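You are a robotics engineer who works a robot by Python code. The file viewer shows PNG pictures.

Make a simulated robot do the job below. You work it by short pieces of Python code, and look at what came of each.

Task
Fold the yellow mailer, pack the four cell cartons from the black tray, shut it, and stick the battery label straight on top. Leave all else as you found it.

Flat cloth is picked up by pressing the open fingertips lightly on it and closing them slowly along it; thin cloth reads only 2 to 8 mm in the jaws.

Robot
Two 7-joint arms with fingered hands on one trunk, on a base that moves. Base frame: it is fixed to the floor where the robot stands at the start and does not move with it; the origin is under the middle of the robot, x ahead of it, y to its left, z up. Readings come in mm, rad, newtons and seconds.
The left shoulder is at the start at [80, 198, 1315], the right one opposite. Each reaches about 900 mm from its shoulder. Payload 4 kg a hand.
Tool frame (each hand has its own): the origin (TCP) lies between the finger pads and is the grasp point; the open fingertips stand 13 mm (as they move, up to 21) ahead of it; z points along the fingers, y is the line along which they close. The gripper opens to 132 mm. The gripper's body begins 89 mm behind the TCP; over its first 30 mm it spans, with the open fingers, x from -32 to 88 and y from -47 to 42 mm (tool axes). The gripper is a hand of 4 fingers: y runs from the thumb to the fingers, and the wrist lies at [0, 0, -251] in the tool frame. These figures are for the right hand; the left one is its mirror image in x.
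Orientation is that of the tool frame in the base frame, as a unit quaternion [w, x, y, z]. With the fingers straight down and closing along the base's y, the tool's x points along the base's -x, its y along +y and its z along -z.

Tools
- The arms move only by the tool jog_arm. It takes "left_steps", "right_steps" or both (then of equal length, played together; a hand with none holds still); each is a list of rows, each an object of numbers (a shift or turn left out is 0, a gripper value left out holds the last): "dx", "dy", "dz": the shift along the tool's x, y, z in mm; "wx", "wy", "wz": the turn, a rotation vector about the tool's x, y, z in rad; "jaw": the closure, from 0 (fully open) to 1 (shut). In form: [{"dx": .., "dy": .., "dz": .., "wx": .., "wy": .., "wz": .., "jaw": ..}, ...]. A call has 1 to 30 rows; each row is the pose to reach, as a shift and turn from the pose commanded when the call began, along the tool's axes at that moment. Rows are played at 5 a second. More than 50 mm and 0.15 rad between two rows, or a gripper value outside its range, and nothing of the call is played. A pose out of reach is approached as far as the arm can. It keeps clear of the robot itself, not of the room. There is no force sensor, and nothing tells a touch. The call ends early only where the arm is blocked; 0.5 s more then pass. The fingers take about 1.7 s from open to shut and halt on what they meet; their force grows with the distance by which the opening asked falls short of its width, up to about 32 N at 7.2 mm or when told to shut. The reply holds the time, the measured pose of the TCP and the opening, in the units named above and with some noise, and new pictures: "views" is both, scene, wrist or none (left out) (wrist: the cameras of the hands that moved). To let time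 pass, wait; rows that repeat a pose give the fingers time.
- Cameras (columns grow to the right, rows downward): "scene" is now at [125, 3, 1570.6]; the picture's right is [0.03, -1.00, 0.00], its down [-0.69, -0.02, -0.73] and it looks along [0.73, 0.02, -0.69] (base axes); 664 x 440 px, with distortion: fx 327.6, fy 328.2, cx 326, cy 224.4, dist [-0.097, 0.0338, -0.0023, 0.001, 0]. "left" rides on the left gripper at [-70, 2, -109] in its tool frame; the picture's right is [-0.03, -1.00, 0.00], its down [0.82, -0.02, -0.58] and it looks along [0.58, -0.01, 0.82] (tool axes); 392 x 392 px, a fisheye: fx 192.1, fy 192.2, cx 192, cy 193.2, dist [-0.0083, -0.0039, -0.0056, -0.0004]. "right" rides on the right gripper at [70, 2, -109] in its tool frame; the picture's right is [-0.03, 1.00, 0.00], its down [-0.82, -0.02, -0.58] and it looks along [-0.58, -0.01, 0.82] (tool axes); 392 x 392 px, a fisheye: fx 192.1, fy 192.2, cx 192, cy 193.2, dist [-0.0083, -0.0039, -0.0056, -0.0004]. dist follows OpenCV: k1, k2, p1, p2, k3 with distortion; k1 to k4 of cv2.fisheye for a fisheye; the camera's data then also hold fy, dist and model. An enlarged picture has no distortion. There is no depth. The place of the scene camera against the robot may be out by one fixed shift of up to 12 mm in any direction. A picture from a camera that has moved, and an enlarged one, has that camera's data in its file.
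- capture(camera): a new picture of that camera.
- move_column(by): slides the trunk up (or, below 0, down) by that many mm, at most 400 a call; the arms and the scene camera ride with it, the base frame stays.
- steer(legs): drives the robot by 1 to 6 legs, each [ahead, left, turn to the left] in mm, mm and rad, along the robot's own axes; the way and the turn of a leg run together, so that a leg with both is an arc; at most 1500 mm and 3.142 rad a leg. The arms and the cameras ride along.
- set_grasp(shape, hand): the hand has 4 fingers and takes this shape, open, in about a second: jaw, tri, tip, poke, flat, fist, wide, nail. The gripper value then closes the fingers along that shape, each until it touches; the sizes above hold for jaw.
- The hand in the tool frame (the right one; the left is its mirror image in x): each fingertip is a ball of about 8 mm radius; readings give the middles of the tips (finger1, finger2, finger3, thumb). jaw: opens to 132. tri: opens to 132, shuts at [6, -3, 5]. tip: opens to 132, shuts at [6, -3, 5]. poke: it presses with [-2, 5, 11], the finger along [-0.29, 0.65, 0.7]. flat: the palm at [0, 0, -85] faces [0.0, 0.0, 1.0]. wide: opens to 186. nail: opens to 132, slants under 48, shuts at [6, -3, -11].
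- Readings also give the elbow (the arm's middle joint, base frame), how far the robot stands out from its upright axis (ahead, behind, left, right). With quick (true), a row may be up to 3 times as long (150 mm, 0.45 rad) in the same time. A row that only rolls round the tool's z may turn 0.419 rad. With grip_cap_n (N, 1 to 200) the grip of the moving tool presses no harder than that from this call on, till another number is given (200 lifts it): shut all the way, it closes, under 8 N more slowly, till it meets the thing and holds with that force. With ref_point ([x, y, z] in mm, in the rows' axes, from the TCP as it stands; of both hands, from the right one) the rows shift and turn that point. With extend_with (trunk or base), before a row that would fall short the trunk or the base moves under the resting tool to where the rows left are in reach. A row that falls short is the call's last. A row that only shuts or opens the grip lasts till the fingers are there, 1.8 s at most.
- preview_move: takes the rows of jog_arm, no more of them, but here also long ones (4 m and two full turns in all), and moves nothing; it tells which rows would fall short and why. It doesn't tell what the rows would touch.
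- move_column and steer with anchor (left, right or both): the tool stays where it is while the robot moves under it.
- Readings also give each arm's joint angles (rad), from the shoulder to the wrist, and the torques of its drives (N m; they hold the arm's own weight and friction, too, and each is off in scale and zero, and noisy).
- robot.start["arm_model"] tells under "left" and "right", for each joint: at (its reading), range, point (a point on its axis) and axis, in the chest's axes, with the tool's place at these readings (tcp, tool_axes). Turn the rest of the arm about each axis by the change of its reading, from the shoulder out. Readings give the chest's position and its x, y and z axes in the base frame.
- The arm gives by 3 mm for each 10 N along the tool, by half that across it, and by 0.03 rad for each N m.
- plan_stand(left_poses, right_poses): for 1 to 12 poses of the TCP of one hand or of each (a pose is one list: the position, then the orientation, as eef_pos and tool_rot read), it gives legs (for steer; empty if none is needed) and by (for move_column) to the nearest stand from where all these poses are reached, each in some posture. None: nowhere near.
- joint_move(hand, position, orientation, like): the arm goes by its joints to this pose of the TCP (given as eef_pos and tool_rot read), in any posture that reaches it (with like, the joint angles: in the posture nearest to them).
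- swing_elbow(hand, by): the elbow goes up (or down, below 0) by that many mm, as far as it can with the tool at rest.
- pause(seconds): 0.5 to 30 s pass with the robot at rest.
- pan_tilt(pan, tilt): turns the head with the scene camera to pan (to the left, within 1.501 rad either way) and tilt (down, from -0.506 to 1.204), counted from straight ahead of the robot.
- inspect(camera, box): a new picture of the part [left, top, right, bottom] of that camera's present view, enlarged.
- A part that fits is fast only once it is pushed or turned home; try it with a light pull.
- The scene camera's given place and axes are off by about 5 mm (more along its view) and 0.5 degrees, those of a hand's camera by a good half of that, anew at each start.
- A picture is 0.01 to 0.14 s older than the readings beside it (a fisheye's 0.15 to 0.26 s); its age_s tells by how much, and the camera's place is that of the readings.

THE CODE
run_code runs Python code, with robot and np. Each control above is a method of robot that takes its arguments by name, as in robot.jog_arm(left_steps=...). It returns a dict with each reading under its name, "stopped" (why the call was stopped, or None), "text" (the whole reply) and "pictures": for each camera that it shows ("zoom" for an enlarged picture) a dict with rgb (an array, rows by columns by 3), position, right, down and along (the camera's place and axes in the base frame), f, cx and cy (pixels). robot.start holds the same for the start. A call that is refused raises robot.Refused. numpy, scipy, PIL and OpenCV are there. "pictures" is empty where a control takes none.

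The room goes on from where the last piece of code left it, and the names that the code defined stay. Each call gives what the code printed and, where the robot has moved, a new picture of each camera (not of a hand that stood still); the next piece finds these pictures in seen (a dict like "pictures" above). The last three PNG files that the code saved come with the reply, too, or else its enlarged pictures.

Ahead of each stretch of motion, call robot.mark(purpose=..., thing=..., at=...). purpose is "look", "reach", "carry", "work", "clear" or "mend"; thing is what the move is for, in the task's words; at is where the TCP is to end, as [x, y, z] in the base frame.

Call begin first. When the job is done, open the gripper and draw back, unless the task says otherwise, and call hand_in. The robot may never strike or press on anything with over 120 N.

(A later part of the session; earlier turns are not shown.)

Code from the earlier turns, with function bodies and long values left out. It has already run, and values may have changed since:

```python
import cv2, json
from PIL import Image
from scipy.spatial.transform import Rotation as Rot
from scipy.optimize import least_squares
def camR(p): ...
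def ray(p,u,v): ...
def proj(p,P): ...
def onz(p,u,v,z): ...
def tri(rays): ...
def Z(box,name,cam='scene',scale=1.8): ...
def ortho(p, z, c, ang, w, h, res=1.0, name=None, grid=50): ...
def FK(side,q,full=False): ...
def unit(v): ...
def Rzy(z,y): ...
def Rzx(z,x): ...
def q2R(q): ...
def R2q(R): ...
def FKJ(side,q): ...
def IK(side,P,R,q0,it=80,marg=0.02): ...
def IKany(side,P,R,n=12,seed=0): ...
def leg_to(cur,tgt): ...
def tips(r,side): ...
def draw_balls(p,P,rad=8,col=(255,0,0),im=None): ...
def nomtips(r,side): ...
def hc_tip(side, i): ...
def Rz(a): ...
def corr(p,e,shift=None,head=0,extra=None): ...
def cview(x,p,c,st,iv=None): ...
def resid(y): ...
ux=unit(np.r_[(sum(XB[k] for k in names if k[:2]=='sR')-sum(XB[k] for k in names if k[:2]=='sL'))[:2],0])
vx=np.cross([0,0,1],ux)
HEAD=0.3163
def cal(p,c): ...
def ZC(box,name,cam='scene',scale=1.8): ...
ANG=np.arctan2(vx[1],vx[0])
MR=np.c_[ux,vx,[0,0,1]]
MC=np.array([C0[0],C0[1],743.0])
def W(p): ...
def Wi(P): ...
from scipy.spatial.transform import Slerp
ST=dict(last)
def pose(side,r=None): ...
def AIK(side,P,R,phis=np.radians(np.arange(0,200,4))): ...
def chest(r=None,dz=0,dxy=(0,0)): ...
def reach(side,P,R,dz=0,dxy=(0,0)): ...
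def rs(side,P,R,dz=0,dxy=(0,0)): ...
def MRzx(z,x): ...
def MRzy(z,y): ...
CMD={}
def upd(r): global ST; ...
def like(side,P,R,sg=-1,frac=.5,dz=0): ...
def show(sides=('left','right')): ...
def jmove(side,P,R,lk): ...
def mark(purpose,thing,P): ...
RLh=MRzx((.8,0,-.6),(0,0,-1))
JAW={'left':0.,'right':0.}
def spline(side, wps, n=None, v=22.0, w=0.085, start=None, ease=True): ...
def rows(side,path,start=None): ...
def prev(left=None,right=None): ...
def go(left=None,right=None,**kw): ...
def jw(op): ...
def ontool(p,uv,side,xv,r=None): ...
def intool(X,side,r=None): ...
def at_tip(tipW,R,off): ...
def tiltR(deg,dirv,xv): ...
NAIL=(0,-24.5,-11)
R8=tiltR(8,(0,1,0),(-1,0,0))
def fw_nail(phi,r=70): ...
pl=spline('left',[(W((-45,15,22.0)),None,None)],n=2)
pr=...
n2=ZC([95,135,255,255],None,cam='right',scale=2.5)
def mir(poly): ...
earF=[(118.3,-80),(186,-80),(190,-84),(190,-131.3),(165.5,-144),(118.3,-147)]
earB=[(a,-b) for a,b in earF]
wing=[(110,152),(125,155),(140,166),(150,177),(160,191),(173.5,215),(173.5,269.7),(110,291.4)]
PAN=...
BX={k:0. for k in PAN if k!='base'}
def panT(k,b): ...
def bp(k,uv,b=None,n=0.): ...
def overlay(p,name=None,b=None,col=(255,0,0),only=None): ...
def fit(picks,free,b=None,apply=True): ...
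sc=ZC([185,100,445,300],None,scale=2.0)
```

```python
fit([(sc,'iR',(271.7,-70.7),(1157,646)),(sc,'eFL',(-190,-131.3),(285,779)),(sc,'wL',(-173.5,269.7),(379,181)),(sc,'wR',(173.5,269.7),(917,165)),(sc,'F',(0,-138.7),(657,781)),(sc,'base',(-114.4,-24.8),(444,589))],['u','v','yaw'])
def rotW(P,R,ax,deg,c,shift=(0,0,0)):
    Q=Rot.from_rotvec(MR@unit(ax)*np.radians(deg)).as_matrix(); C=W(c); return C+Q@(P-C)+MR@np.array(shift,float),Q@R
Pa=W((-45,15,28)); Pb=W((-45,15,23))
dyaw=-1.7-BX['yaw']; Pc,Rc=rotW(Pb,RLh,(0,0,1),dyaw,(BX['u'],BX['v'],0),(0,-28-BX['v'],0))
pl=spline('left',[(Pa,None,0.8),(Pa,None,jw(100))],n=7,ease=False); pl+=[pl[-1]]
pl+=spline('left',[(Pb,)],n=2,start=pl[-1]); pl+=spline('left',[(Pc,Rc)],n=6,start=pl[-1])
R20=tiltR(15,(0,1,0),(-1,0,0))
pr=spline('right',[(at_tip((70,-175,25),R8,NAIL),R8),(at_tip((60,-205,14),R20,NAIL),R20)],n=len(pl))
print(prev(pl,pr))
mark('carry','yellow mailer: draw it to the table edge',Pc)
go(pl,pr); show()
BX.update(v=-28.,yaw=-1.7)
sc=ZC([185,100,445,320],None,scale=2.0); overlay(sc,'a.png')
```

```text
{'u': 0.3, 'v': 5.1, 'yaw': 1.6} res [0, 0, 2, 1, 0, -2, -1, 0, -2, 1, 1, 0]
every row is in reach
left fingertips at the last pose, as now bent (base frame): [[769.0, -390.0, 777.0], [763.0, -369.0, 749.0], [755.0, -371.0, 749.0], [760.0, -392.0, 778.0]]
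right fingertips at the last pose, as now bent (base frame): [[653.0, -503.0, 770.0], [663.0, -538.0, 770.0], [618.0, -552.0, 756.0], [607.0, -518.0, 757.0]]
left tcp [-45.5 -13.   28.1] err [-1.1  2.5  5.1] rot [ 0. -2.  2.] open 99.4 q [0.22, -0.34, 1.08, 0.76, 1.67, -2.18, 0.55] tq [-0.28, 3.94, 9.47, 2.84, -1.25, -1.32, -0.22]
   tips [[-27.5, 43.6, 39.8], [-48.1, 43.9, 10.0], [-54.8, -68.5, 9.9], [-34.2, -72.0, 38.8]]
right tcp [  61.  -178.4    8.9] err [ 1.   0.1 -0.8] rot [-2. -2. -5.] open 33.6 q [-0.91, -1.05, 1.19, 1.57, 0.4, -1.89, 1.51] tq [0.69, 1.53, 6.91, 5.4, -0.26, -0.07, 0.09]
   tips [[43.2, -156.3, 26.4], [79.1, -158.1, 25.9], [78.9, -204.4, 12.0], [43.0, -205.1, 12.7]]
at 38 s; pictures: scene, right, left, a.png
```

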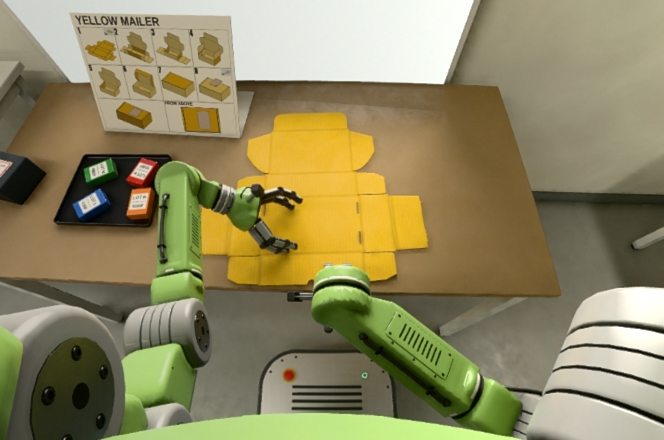

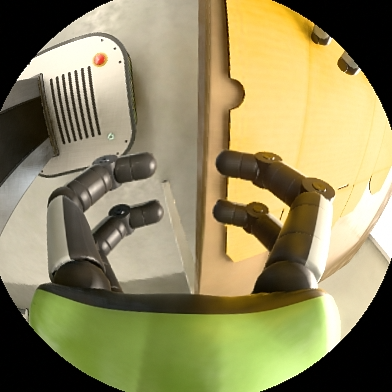

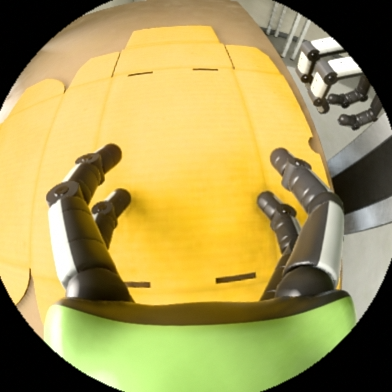

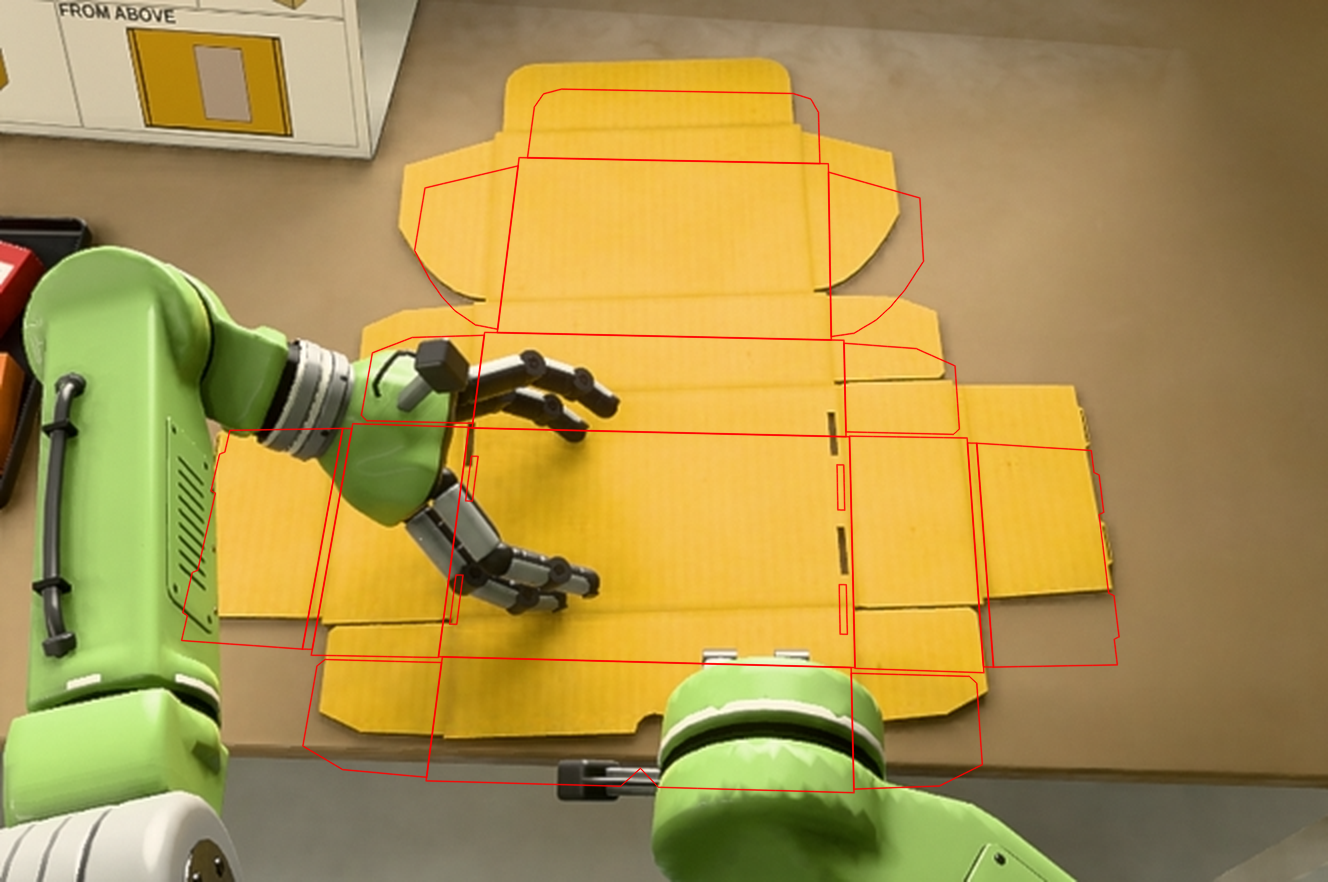

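```python
BX.update(v=5.1,yaw=1.6)
a=ZC([300,15,375,90],None,cam='right',scale=2.3); Image.fromarray(draw_balls(a,tips(ST,'left'))).save('a.png')
b=ZC([255,175,315,260],None,scale=1.8); Image.fromarray(draw_balls(b,tips(ST,'left'))).save('b.png')
c=ZC([85,135,145,225],None,cam='left',scale=2.3); Image.fromarray(draw_balls(c,tips(ST,'left'))).save('c.png')
```

```text
at 38 s; pictures: a.png, b.png, c.png
```

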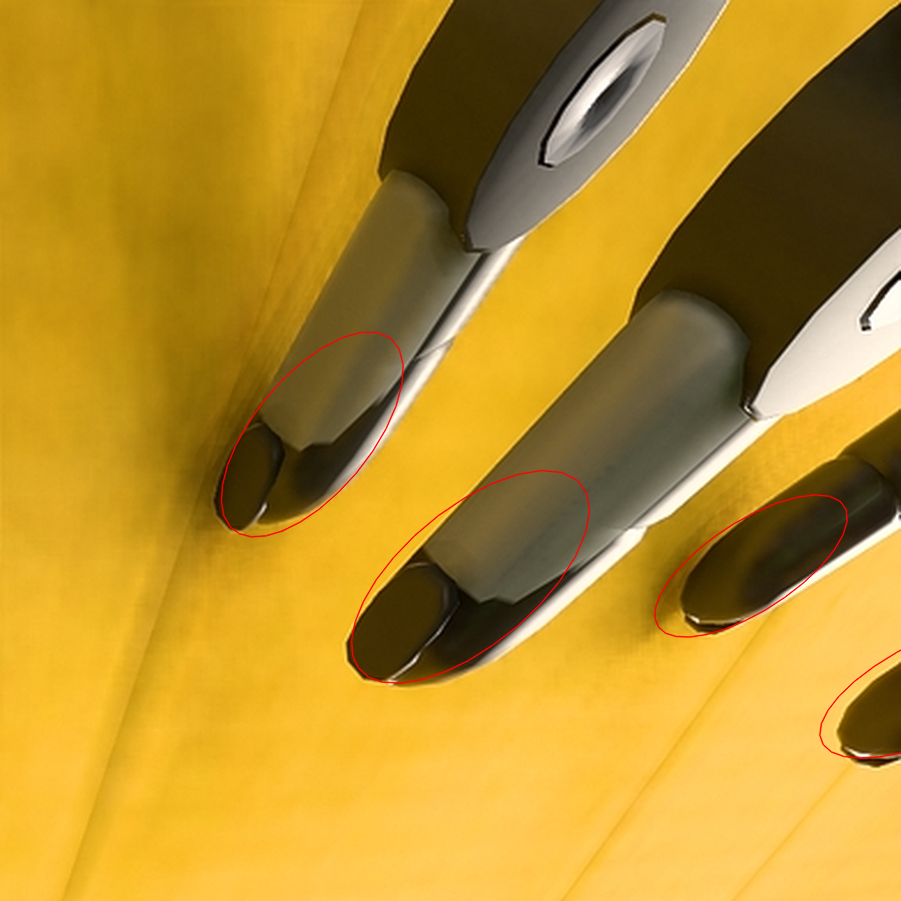

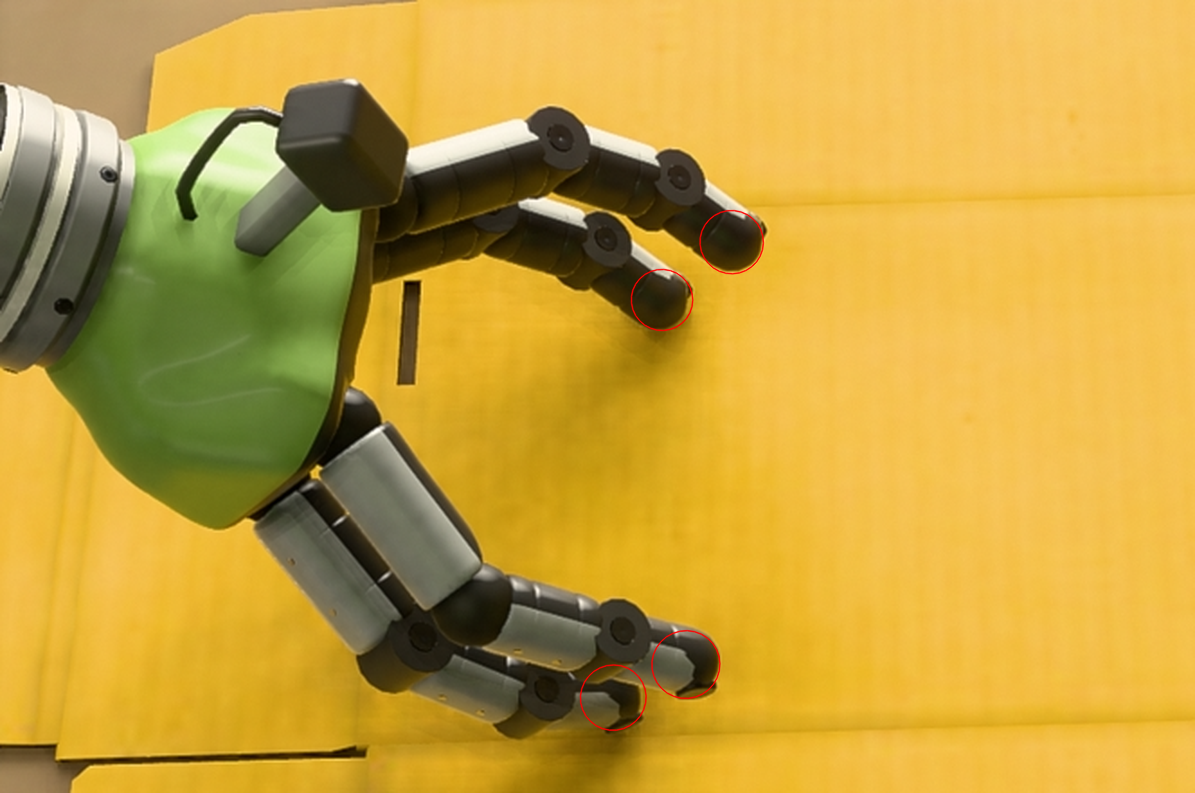

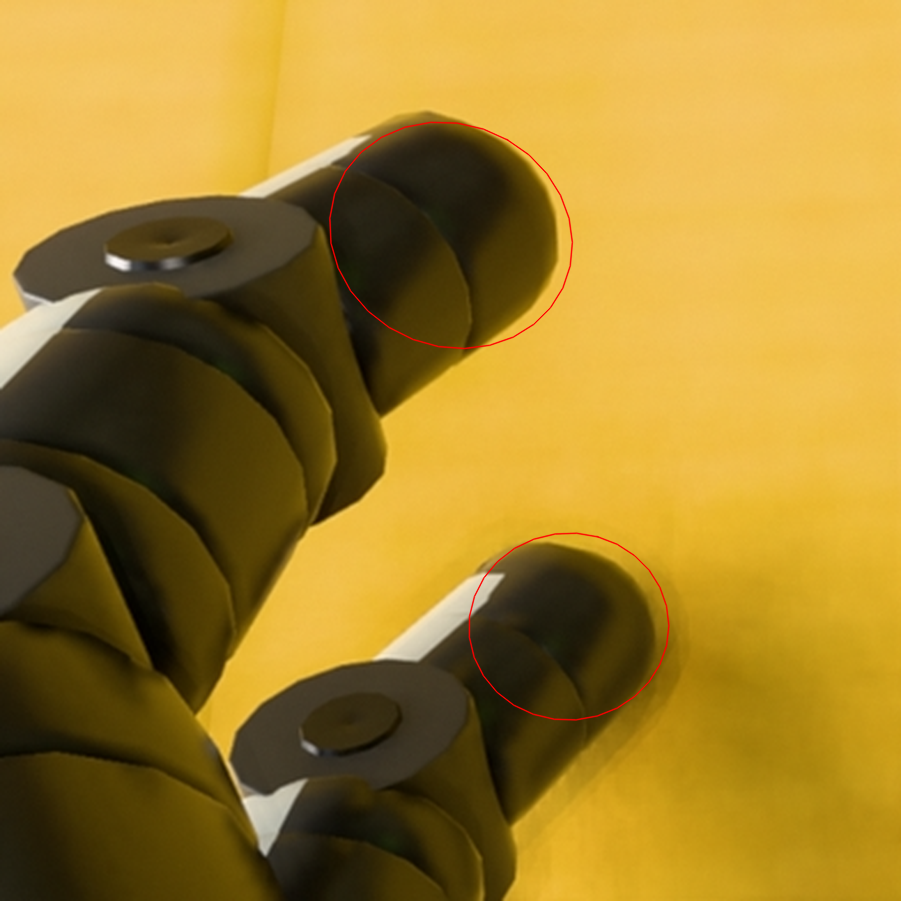

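```python
def force(side,q,dt,off):
    P,Rt,J,pts=FKJ(side,np.array(q)); ax=(J[3:]/250).T; X=P+Rt@np.array(off,float)
    A=np.cross(ax,X-pts)/1000; wgt=1/np.array([.35,.5,.4,.25,.1,.1,.05])
    F=np.linalg.lstsq(A*wgt[:,None],-np.array(dt)*wgt,rcond=None)[0]
    return MR.T@Rz(HEAD)@F,np.round(A@F+dt,2).tolist()
b0=np.array([-0.17,9.8,16.65,5.87,0.82,0.61,-0.02])
for q,t in(([0.21,-0.24,0.98,0.77,1.64,-2.11,0.55],[0.53,9.01,14.32,4.51,0.01,0.14,-0.04]),([0.21,-0.25,1.01,0.75,1.63,-2.11,0.54],[0.03,8.16,14.28,4.68,0.18,0.01,-0.01]),([0.21,-0.25,1.02,0.73,1.63,-2.1,0.53],[0.23,6.57,11.96,3.17,-0.89,-0.8,0.04]),(ST['left_joint angles'],ST['left_joint torques'])):
    print(force('left',q,np.array(t)-b0,(22,0,10)))
```

```text
(array([0.6, 0.2, 4.1]), [0.5, 0.75, -0.65, -0.26, 0.09, -0.02, -0.02])
(array([0.1, 1.7, 3.1]), [0.34, 0.28, -0.58, -0.0, 0.06, -0.01, -0.03])
(array([1.3, 3.6, 7.2]), [0.28, 0.92, -0.76, -0.1, 0.07, -0.04, -0.02])
(array([-0.1,  4.7, 10.6]), [0.45, -0.08, -1.55, 0.66, 0.14, -0.16, -0.3])
at 38 s; pictures: none, as the robot has not moved
```

```python
RLv=MRzx((0,0,-1),(-1,0,0))
Pa=W((-35,38,26)); Pb=W((-35,38,10.5))
Pc,Rc=rotW(Pb,RLv,(0,0,1),dyaw,(BX['u'],BX['v'],0),(0,-28-BX['v'],0))
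Rm=Slerp([0,1],Rot.from_matrix([CMD['left'][1],RLv]))([.25]).as_matrix()[0]
pl=spline('left',[(W((-43,-5,42)),Rm,0.1),(Pa,RLv,0.0),(Pb,)],n=13,w=.1)
pl+=spline('left',[(Pc,Rc)],n=6,start=pl[-1])
print(prev(pl))
mark('mend','yellow mailer: draw it to the table edge',Pc)
go(pl); show()
BX.update(v=-28.,yaw=-1.7)
sc=ZC([185,100,445,320],None,scale=2.0); overlay(sc,'a.png')
```

```text
every row is in reach
left fingertips at the last pose, as now bent (base frame): [[846.0, -384.0, 749.0], [836.0, -349.0, 748.0], [727.0, -378.0, 748.0], [734.0, -413.0, 748.0]]
left tcp [-31.1   8.3  12.4] err [1.9 1.4 1.9] rot [4. 1. 1.] open 131.8 q [-0.32, -0.32, 1.18, 0.87, 0.74, -2.15, 1.01] tq [-0.29, 8.58, 14.55, 4.64, 0.15, -0.2, 0.01]
   tips [[-8.9, 81.1, 7.3], [-44.8, 83.3, 6.9], [-53.9, -64.1, 7.5], [-17.7, -67.3, 6.5]]
right tcp [  61.2 -177.9    9. ] err [ 1.2  0.6 -0.7] rot [-2. -2. -5.] open 33.6 q [-0.91, -1.05, 1.19, 1.57, 0.4, -1.89, 1.51] tq [0.34, 1.4, 6.79, 5.58, -0.29, -0.02, 0.11]
   tips [[43.4, -155.9, 26.5], [79.3, -157.7, 26.0], [79.1, -203.9, 12.1], [43.2, -204.6, 12.8]]
at 42 s; pictures: scene, left, a.png
```

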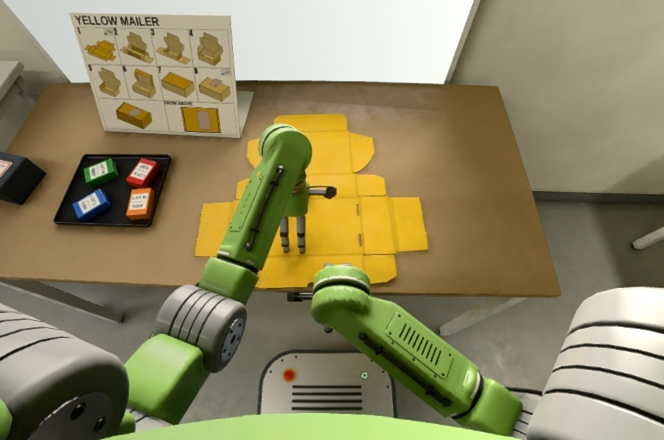

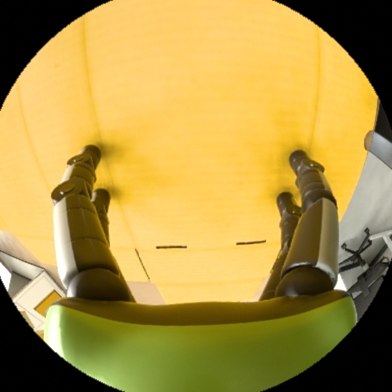

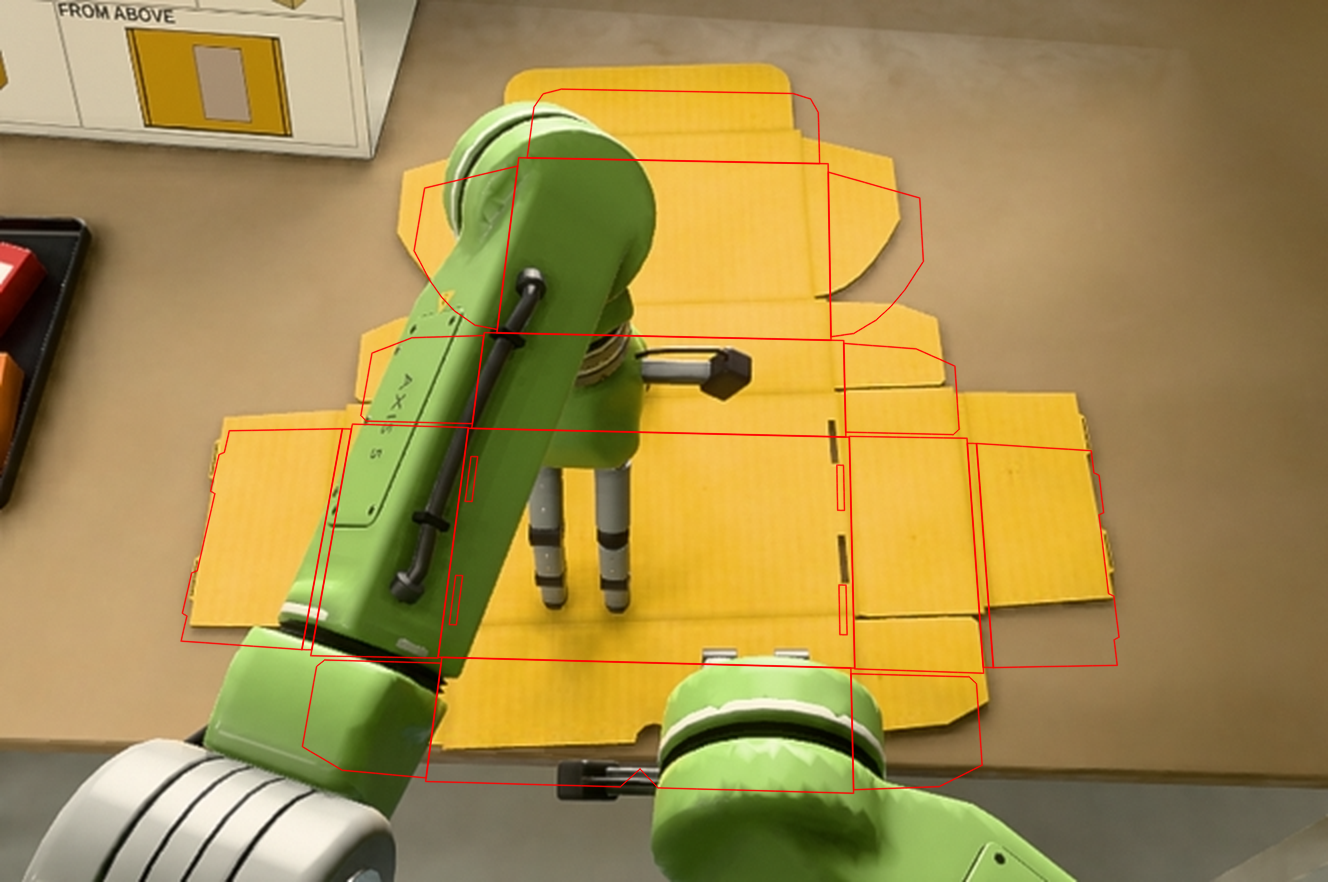

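```python
fit([(sc,'iR',(271.7,-70.7),(1111,600)),(sc,'iR',(271.7,70.7),(1076,393)),(sc,'iL',(-271.7,70.7),(223,416)),(sc,'iL',(-271.7,-70.7),(190,625)),(sc,'wR',(173.5,269.7),(892,159)),(sc,'F',(0,-138.7),(652,724))],['u','v','yaw'])
eL=bp('iL',(-236,72.4)); eR=bp('iR',(236,72.4)); print(eL,eR)
tgt=dict(BX,v=-30.,yaw=-1.7,u=0.); tL=bp('iL',(-236,72.4),tgt); tR=bp('iR',(236,72.4),tgt)
RLe=tiltR(-2.5,(0,1,0),(-1,0,0)); RRe=tiltR(-2.5,(0,1,0),(-1,0,0)); FAR=(0,74,5)
print(MR.T@RLe)
def tipP(e,dv,w,R): return at_tip((e[0],e[1]+dv,w),R,FAR)
pl=spline('left',[(CMD['left'][0]+[0,0,18],RLv),(tipP(eL,14,24,RLe),RLe),(tipP(eL,14,3.0,RLe),RLe)],n=15)
pr=spline('right',[(W((90,-150,40)),None,0.6),(tipP(eR,10,30,RRe),RRe,0.0),(tipP(eR,14,2.0,RRe),RRe)],n=15)
pl+=spline('left',[(tipP(tL,5,3.0,RLe),)],n=7,start=pl[-1]); pr+=spline('right',[(tipP(tR,5,2.0,RRe),)],n=7,start=pr[-1])
print(prev(pl,pr))
```

```text
{'u': -0.7, 'v': -2.6, 'yaw': 1.5} res [1, -1, -2, 1, 1, 1, -1, -1, 1, 0, 1, 0]
[-238.6   63.4    0. ] [233.3  76.2   0. ]
[[-1. -0.  0.]
 [-0.  1. -0.]
 [ 0. -0. -1.]]
every row is in reach
left fingertips at the last pose, as now bent (base frame): [[774.0, -192.0, 746.0], [763.0, -158.0, 745.0], [622.0, -204.0, 752.0], [634.0, -238.0, 752.0]]
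right fingertips at the last pose, as now bent (base frame): [[850.0, -626.0, 763.0], [860.0, -661.0, 763.0], [814.0, -676.0, 764.0], [802.0, -642.0, 765.0]]
at 42 s; pictures: scene
```

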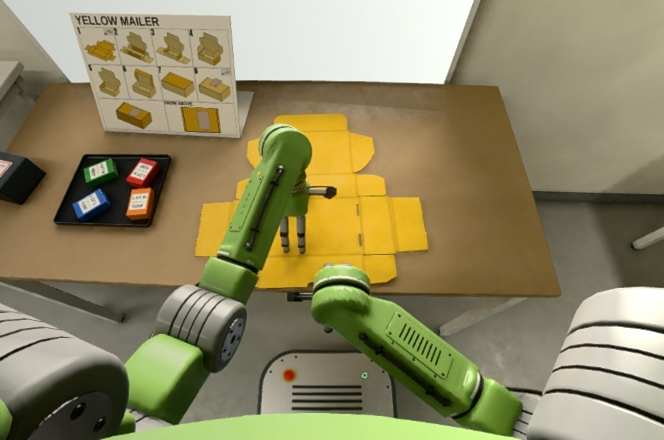

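```python
mark('carry','yellow mailer: draw it to the table edge',pr[-1][0])
go(pl,pr); show()
BX.update(tgt)
sc=ZC([185,100,445,320],None,scale=2.0); overlay(sc,'a.png')
```

```text
left tcp [-234.4  -19.2   12.2] err [-0.6  0.2  1. ] rot [ 4.  1. -2.] open 131.6 q [0.19, -0.46, 1.23, 1.0, 0.81, -2.27, 0.62] tq [-0.22, 7.73, 14.6, 4.61, 0.0, -0.4, -0.02]
   tips [[-216.1, 54.4, 3.8], [-252.0, 54.6, 4.6], [-253.1, -92.9, 10.6], [-216.9, -94.1, 9.6]]
right tcp [237.3 -32.3  11.7] err [-0.8  1.   1.5] rot [ 6.  5. -3.] open 131.4 q [0.01, -0.57, 1.3, 1.03, 0.81, -2.24, 0.79] tq [0.7, 6.33, 8.37, 4.03, 0.02, -0.42, 0.14]
   tips [[219.0, 41.7, 3.4], [255.9, 40.6, 3.8], [255.6, -106.6, 9.6], [219.1, -106.6, 9.0]]
at 47 s; pictures: scene, right, left, a.png
```

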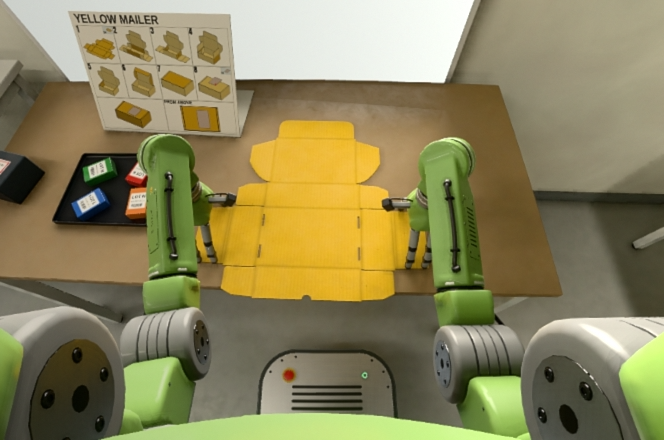

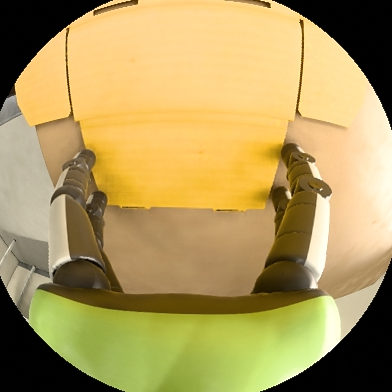

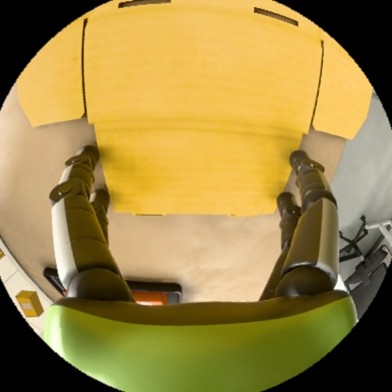

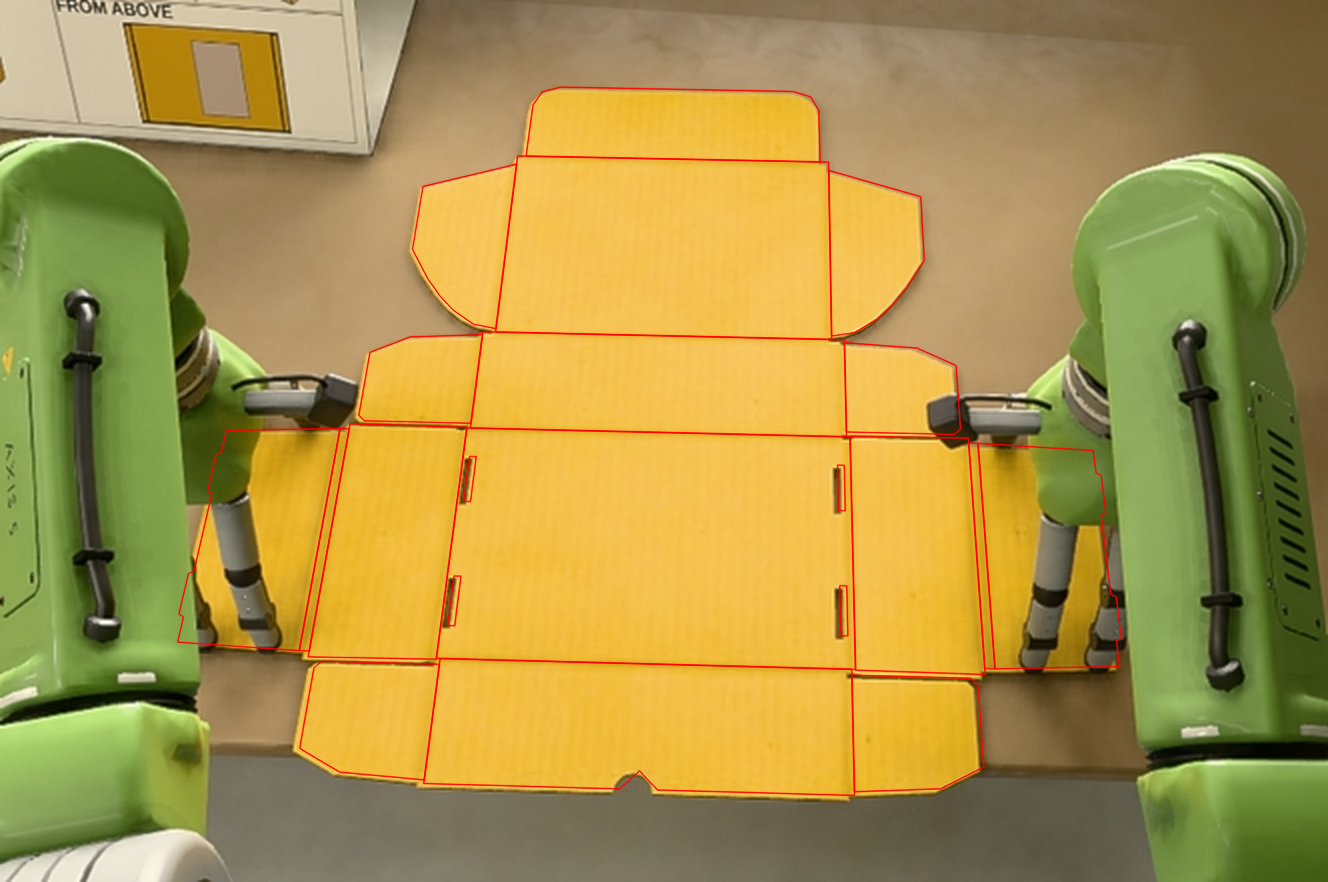

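```python
def steer(leg,**kw):
    global HEAD
    old={s:pose(s) for s in('left','right')}; c0=np.array(ST['robot x, y, heading'][:2]); h0=np.arctan2(ST['chest axes'][0][1],ST['chest axes'][0][0])
    r=upd(robot.steer(legs=[leg],**kw)); c1=np.array(ST['robot x, y, heading'][:2]); h1=np.arctan2(ST['chest axes'][0][1],ST['chest axes'][0][0])
    HEAD=h1; Q=Rz(h1-h0)
    if not kw.get('anchor'):
        for s in CMD: CMD[s]=(np.r_[c1,0]+Q@(CMD[s][0]-np.r_[c0,0]),Q@CMD[s][1])
    print('stopped',r['stopped'],'base',ST['robot x, y, heading'],round(h1,4),Wi(np.r_[c1,0])); return r
mark('carry','yellow mailer: draw it to the table edge',CMD['right'][0]-77*vx)
r=steer([-77,0,0]); show()
BX.update(v=-108.,u=-1.)
sc=ZC([185,100,445,320],None,scale=2.0); overlay(sc,'a.png')
```

```text
stopped None base [289.8, -614.4, 0.318] 0.3162 [  35.4 -537.  -743. ]
left tcp [-234.8  -98.9   11.9] err [-1.6 -0.9  0.7] rot [ 4.  1. -2.] open 131.4 q [0.19, -0.45, 1.22, 1.0, 0.81, -2.27, 0.62] tq [-0.36, 8.23, 16.11, 5.16, 0.03, -0.14, -0.03]
   tips [[-216.5, -25.3, 3.5], [-252.4, -25.1, 4.3], [-253.6, -172.6, 10.3], [-217.3, -173.8, 9.3]]
right tcp [ 236.7 -111.8   12.3] err [-1.9  0.2  2.1] rot [ 6.  5. -3.] open 131.3 q [0.01, -0.57, 1.3, 1.02, 0.81, -2.24, 0.79] tq [0.7, 6.84, 8.56, 4.51, -0.01, -0.04, 0.16]
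   tips [[219.1, -38.6, 4.2], [255.2, -38.4, 3.6], [255.0, -186.1, 10.2], [218.5, -186.1, 9.6]]
at 50 s; pictures: scene, right, left, a.png
```

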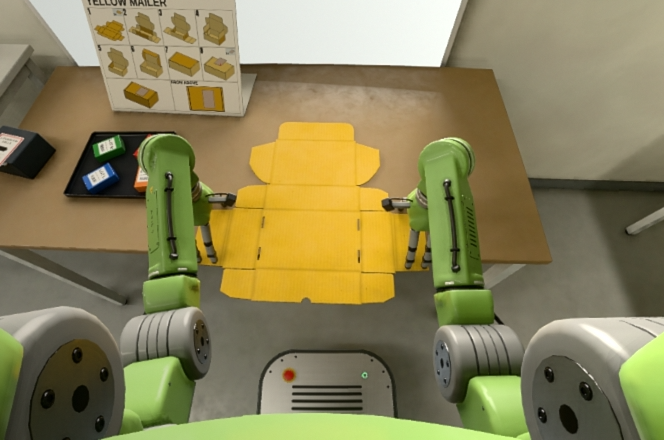

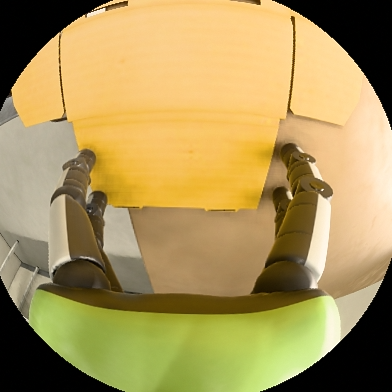

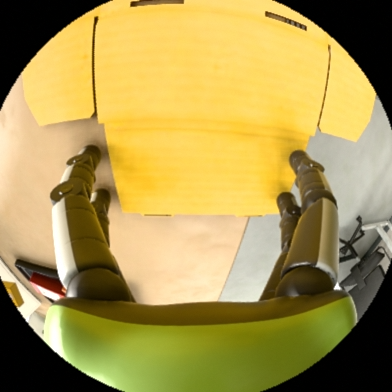

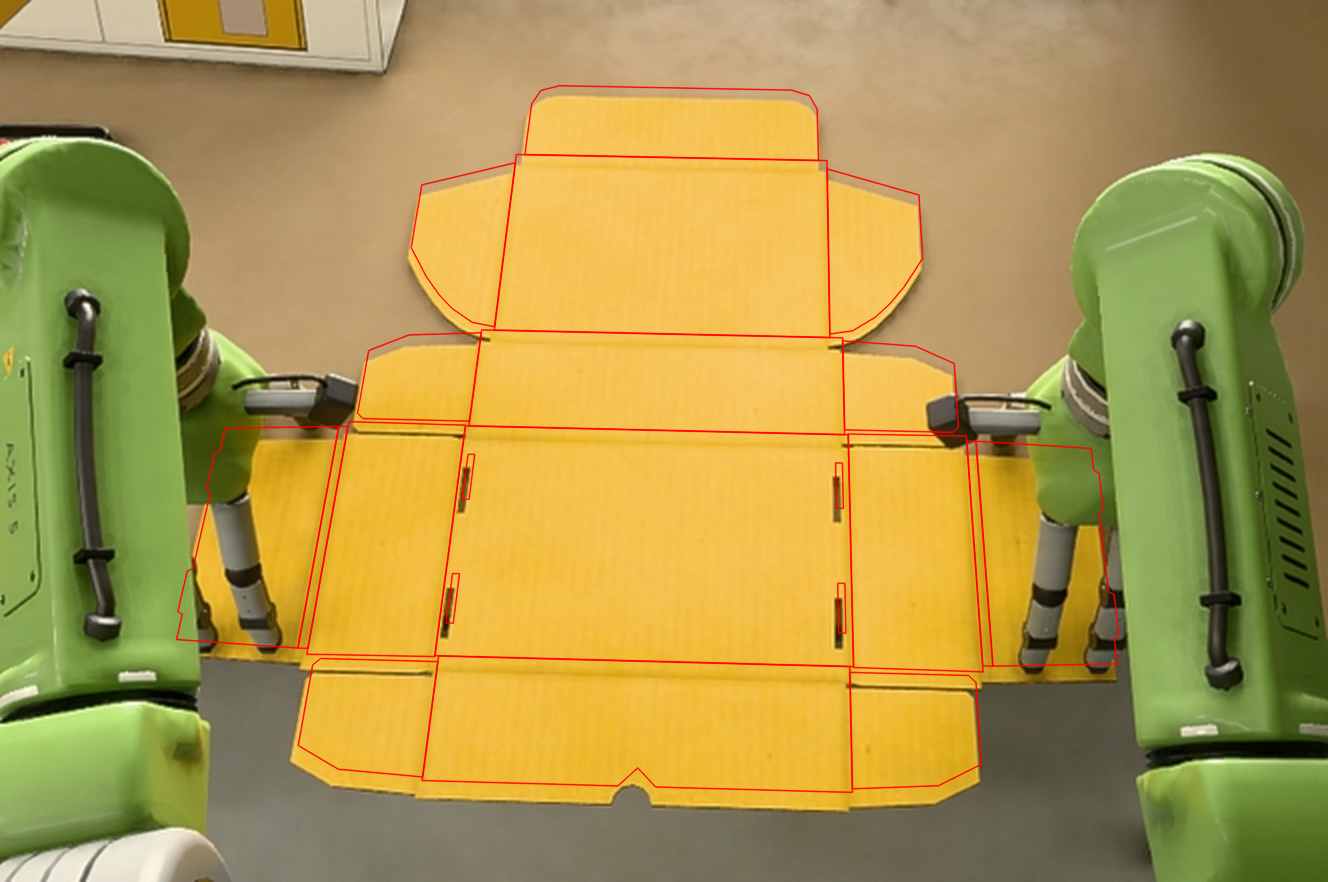

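```python
hr=cal(seen['right'],'right'); hl=cal(seen['left'],'left')
fit([(sc,'base',(-114.4,56.2),(465.5,467)),(sc,'base',(-114.4,24.8),(461,512)),(sc,'base',(-114.4,-24.8),(451,588)),(sc,'base',(-114.4,-56.2),(445,637)),
(sc,'base',(114.4,56.2),(836.5,476)),(sc,'base',(114.4,24.8),(837,522)),(sc,'base',(114.4,-24.8),(838,598)),(sc,'base',(114.4,-56.2),(839,648)),
(sc,'wR',(173.5,269.7),(918,206)),(sc,'wL',(-173.5,269.7),(420,194)),(sc,'F',(-118.3,-149),(415,797)),(sc,'F',(118.3,-149),(849,811)),(sc,'F',(0,-138.7),(632,785))],['u','v','yaw','w','F'])
def rebase():
    global MC,MR,ux,vx,ANG
    MC=W((BX['u'],BX['v'],0)); MR=MR@Rz(np.radians(BX['yaw'])); ux,vx=MR[:,0],MR[:,1]; ANG=np.arctan2(vx[1],vx[0]); BX.update(u=0.,v=0.,yaw=0.)
EDGE=W([(74.3,-164.4,-3),(274.9,-170.3,-3)]); MC0,MR0=MC.copy(),MR.copy()
rebase(); print(Wi(EDGE),Wi(ST['chest position'])); show()
a=ZC([20,5,200,215],None,cam='right',scale=2.3); overlay(a,'a.png')
b=ZC([200,5,380,215],None,cam='left',scale=2.3); overlay(b,'b.png')
```

```text
{'u': -2.9, 'v': -117.6, 'yaw': -1.9, 'w': 0.4, 'F': -0.4} res [1, 0, 0, 0, 0, -1, -1, 0, 0, 1, 0, 0, 0, 0, 0, 1, 0, 0, -1, 0, 1, 0, -1, -1, 1, 0]
[[ 78.7 -44.2  -3. ]
 [279.4 -43.4  -3. ]] [  53.2 -418.   486. ]
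left tcp [-232.4   11.    11.9] err [-1.6 -0.9  0.7] rot [ 4.  1. -2.] open 131.4 q [0.19, -0.45, 1.22, 1.0, 0.81, -2.27, 0.62] tq [-0.36, 8.23, 16.11, 5.16, 0.03, -0.14, -0.03]
   tips [[-216.6, 85.2, 3.5], [-252.5, 84.2, 4.3], [-248.7, -63.2, 10.3], [-212.4, -63.2, 9.3]]
right tcp [239.3  13.8  12.3] err [-1.9  0.1  2.1] rot [ 6.  5. -3.] open 131.3 q [0.01, -0.57, 1.3, 1.02, 0.81, -2.24, 0.79] tq [0.7, 6.84, 8.56, 4.51, -0.01, -0.04, 0.16]
   tips [[219.2, 86.3, 4.2], [255.3, 87.8, 3.6], [260.0, -59.8, 10.2], [223.6, -61.1, 9.6]]
at 50 s; pictures: a.png, b.png
```

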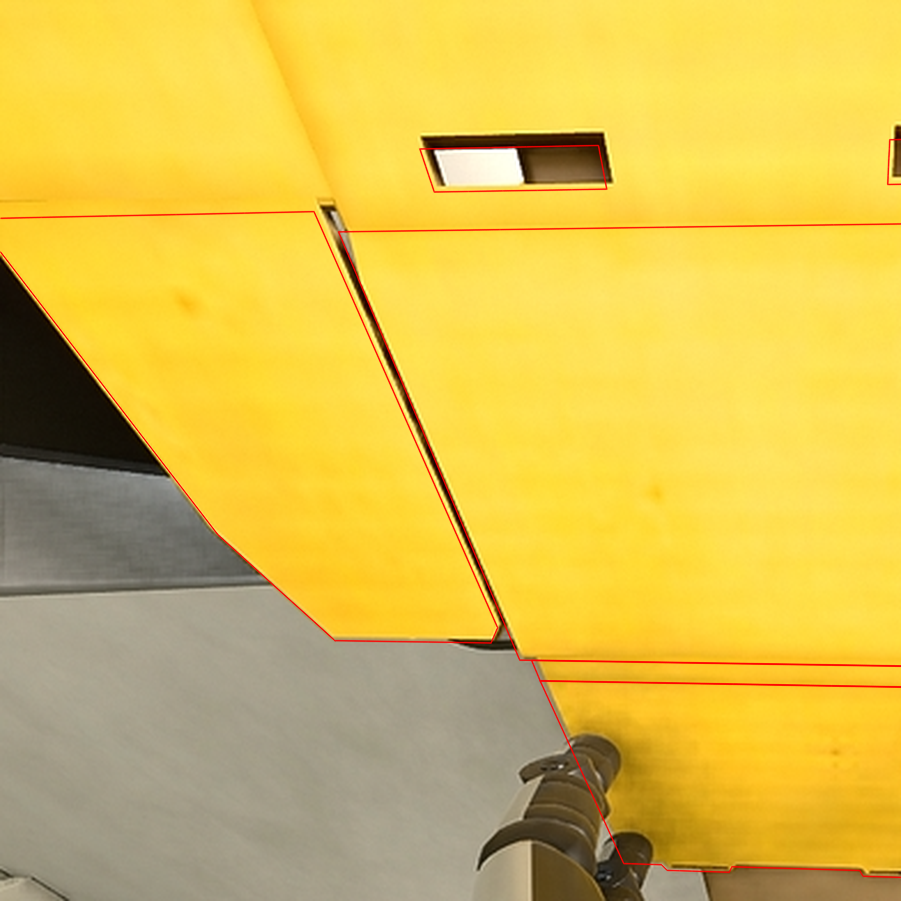

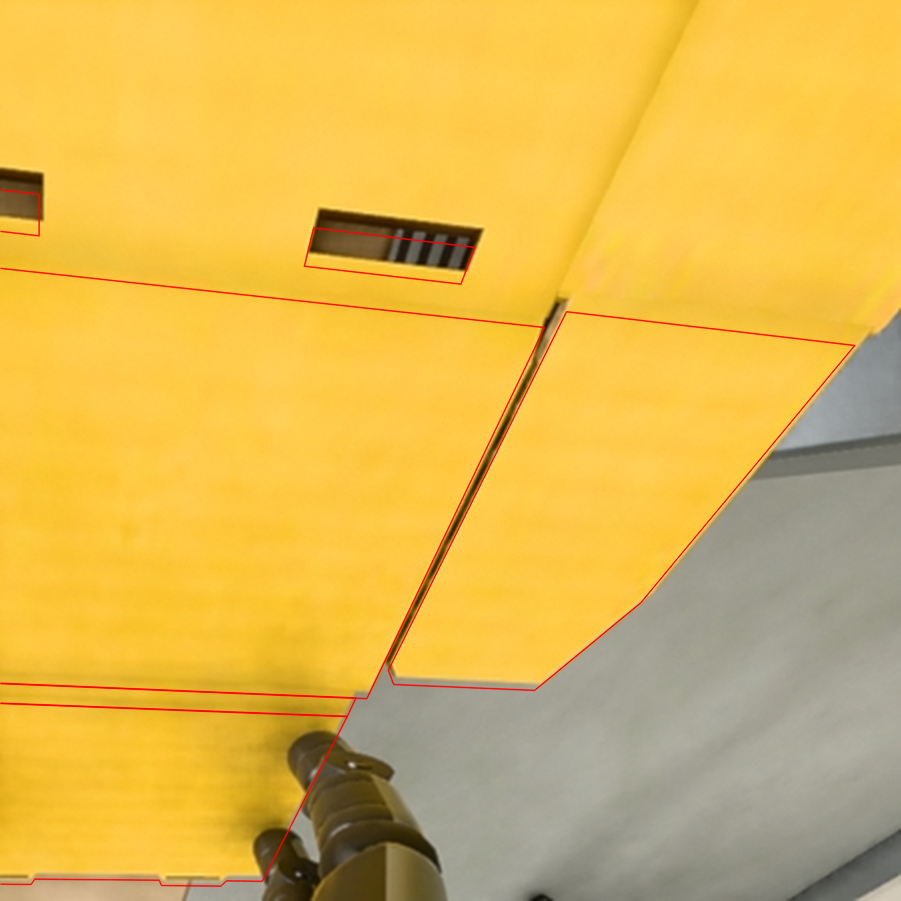

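```python
RLh=MRzx((.8,0,-.6),(0,0,-1))
def Rhook(t,yaw=0): 
    a=np.radians(yaw); return tiltR(t,(-np.sin(a),np.cos(a),0),(-np.cos(a),-np.sin(a),0))
def flip(th,r=214,u=70,off=10.5):
    a=np.radians(th); return np.array([u,76.5-r*np.cos(a)-off*np.sin(a),r*np.sin(a)-off*np.cos(a)])
for t in(25,35):
  for yaw in(0,25):
    print(t,yaw,rs('right',at_tip((70,-163,-14),Rhook(t,yaw),NAIL),Rhook(t,yaw)))
for th,t in((20,30),(40,25),(60,20),(60,35)): print(th,t,rs('right',at_tip(flip(th),Rhook(t),NAIL),Rhook(t)))
pl=spline('left',[(CMD['left'][0]+[0,0,28]+vx*5,None,0.),(W((-60,100,55)),RLh,1.0),(W((-45,108,24.5)),)],n=18)
R35=Rhook(33)
pr=spline('right',[(CMD['right'][0]+[0,0,28]+vx*5,None,0.),(W((130,-90,45)),Rhook(12),jw(60)),(at_tip((70,-166,22),R35,NAIL),R35,jw(36)),(at_tip((70,-164,-13),R35,NAIL),),(at_tip((70,-138,-13),R35,NAIL),)],n=22)
pl+=[pl[-1]]*4
pf=spline('right',[(at_tip(flip(th),Rhook(t),NAIL),Rhook(t)) for th,t in((1,33),(10,33),(20,32),(30,31),(40,30),(50,30),(58,30))],start=pr[-1],n=14)
print(prev(pl,pr)); print(prev(None,pr[1::2]+pf))
```

```text
25 0 n4 q1 -1.1 q5 2.1..2.2 q6 1.7..2.0 q7 -2.7..-2.5 | n4 q1 -1.1 q5 0.1..0.3 q6 -2.0..-1.7 q7 1.6..1.7
25 25 n1 q1 -0.9 q5 2.5..2.5 q6 1.5..1.5 q7 -3.0..-3.0 | n4 q1 -0.9 q5 0.2..0.3 q6 -1.7..-1.5 q7 1.0..1.1
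35 0 n4 q1 -1.3 q5 2.0..2.0 q6 1.7..1.9 q7 -2.5..-2.3 | n4 q1 -1.3 q5 -0.1..0.0 q6 -1.9..-1.7 q7 1.8..1.9
35 25 n3 q1 -1.1 q5 2.3..2.4 q6 1.3..1.4 q7 -2.8..-2.7 | n3 q1 -1.1 q5 -0.1..0.0 q6 -1.4..-1.3 q7 1.1..1.1
20 30 n4 q1 -1.0 q5 2.0..2.1 q6 1.9..2.1 q7 -3.0..-2.7 | n5 q1 -1.0 q5 0.1..0.3 q6 -2.2..-1.9 q7 1.6..1.7
40 25 n4 q1 -0.8 q5 1.5..1.9 q6 2.3..2.8 q7 2.5..3.0 | n6 q1 -0.8 q5 0.4..0.9 q6 -2.8..-2.1 q7 1.5..1.9
60 20 n3 q1 -0.6 q5 1.8..2.0 q6 2.4..2.7 q7 2.5..2.8 | n3 q1 -0.6 q5 0.7..0.9 q6 -2.7..-2.4 q7 1.5..1.7
60 35 n5 q1 -0.8 q5 1.5..1.9 q6 2.2..2.7 q7 2.5..3.0 | n7 q1 -0.8 q5 0.2..0.7 q6 -2.7..-2.0 q7 1.3..1.6
every row is in reach
left fingertips at the last pose, as now bent (base frame): [[841.0, -368.0, 780.0], [836.0, -347.0, 751.0], [693.0, -388.0, 750.0], [699.0, -409.0, 779.0]]
right fingertips at the last pose, as now bent (base frame): [[646.0, -510.0, 771.0], [657.0, -544.0, 771.0], [538.0, -578.0, 690.0], [528.0, -544.0, 689.0]]
every row is in reach
right fingertips at the last pose, as now bent (base frame): [[735.0, -485.0, 956.0], [746.0, -519.0, 956.0], [623.0, -554.0, 881.0], [614.0, -519.0, 881.0]]
at 50 s; pictures: scene
```

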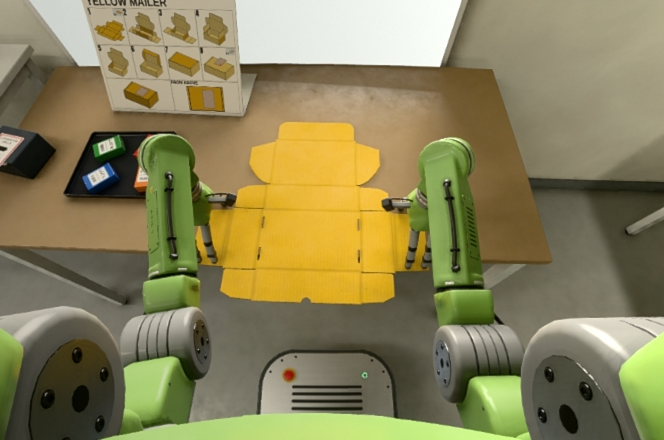

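```python
mark('reach','yellow mailer: hold back wall, hook under front wall',pr[-1][0])
go(pl,pr); show()
a=ZC([70,100,290,320],'a.png',cam='right',scale=2.3)
```

```text
left tcp [-45.4 106.7  26.6] err [-0.4 -1.3  2.1] rot [ 2. -2.  2.] open 0.3 q [0.18, 0.02, 0.96, 0.45, 1.59, -2.05, 0.45] tq [0.38, 11.21, 15.13, 4.38, -0.15, 0.38, -0.06]
   tips [[-30.5, 110.6, 38.1], [-53.0, 109.4, 10.2], [-53.5, 100.9, 10.3], [-31.8, 102.2, 38.3]]
right tcp [  65.4 -110.9   -8.8] err [-4.6  0.6  0.1] rot [-1.  2. -2.] open 35.0 q [-1.1, -1.04, 1.05, 1.59, -0.04, -1.63, 1.68] tq [0.08, 0.42, 5.76, 5.57, -0.71, -0.04, 0.13]
   tips [[47.5, -95.3, 15.2], [83.5, -95.3, 14.7], [83.2, -138.5, -13.7], [48.0, -138.2, -13.3]]
at 55 s; pictures: scene, right, left, a.png
```

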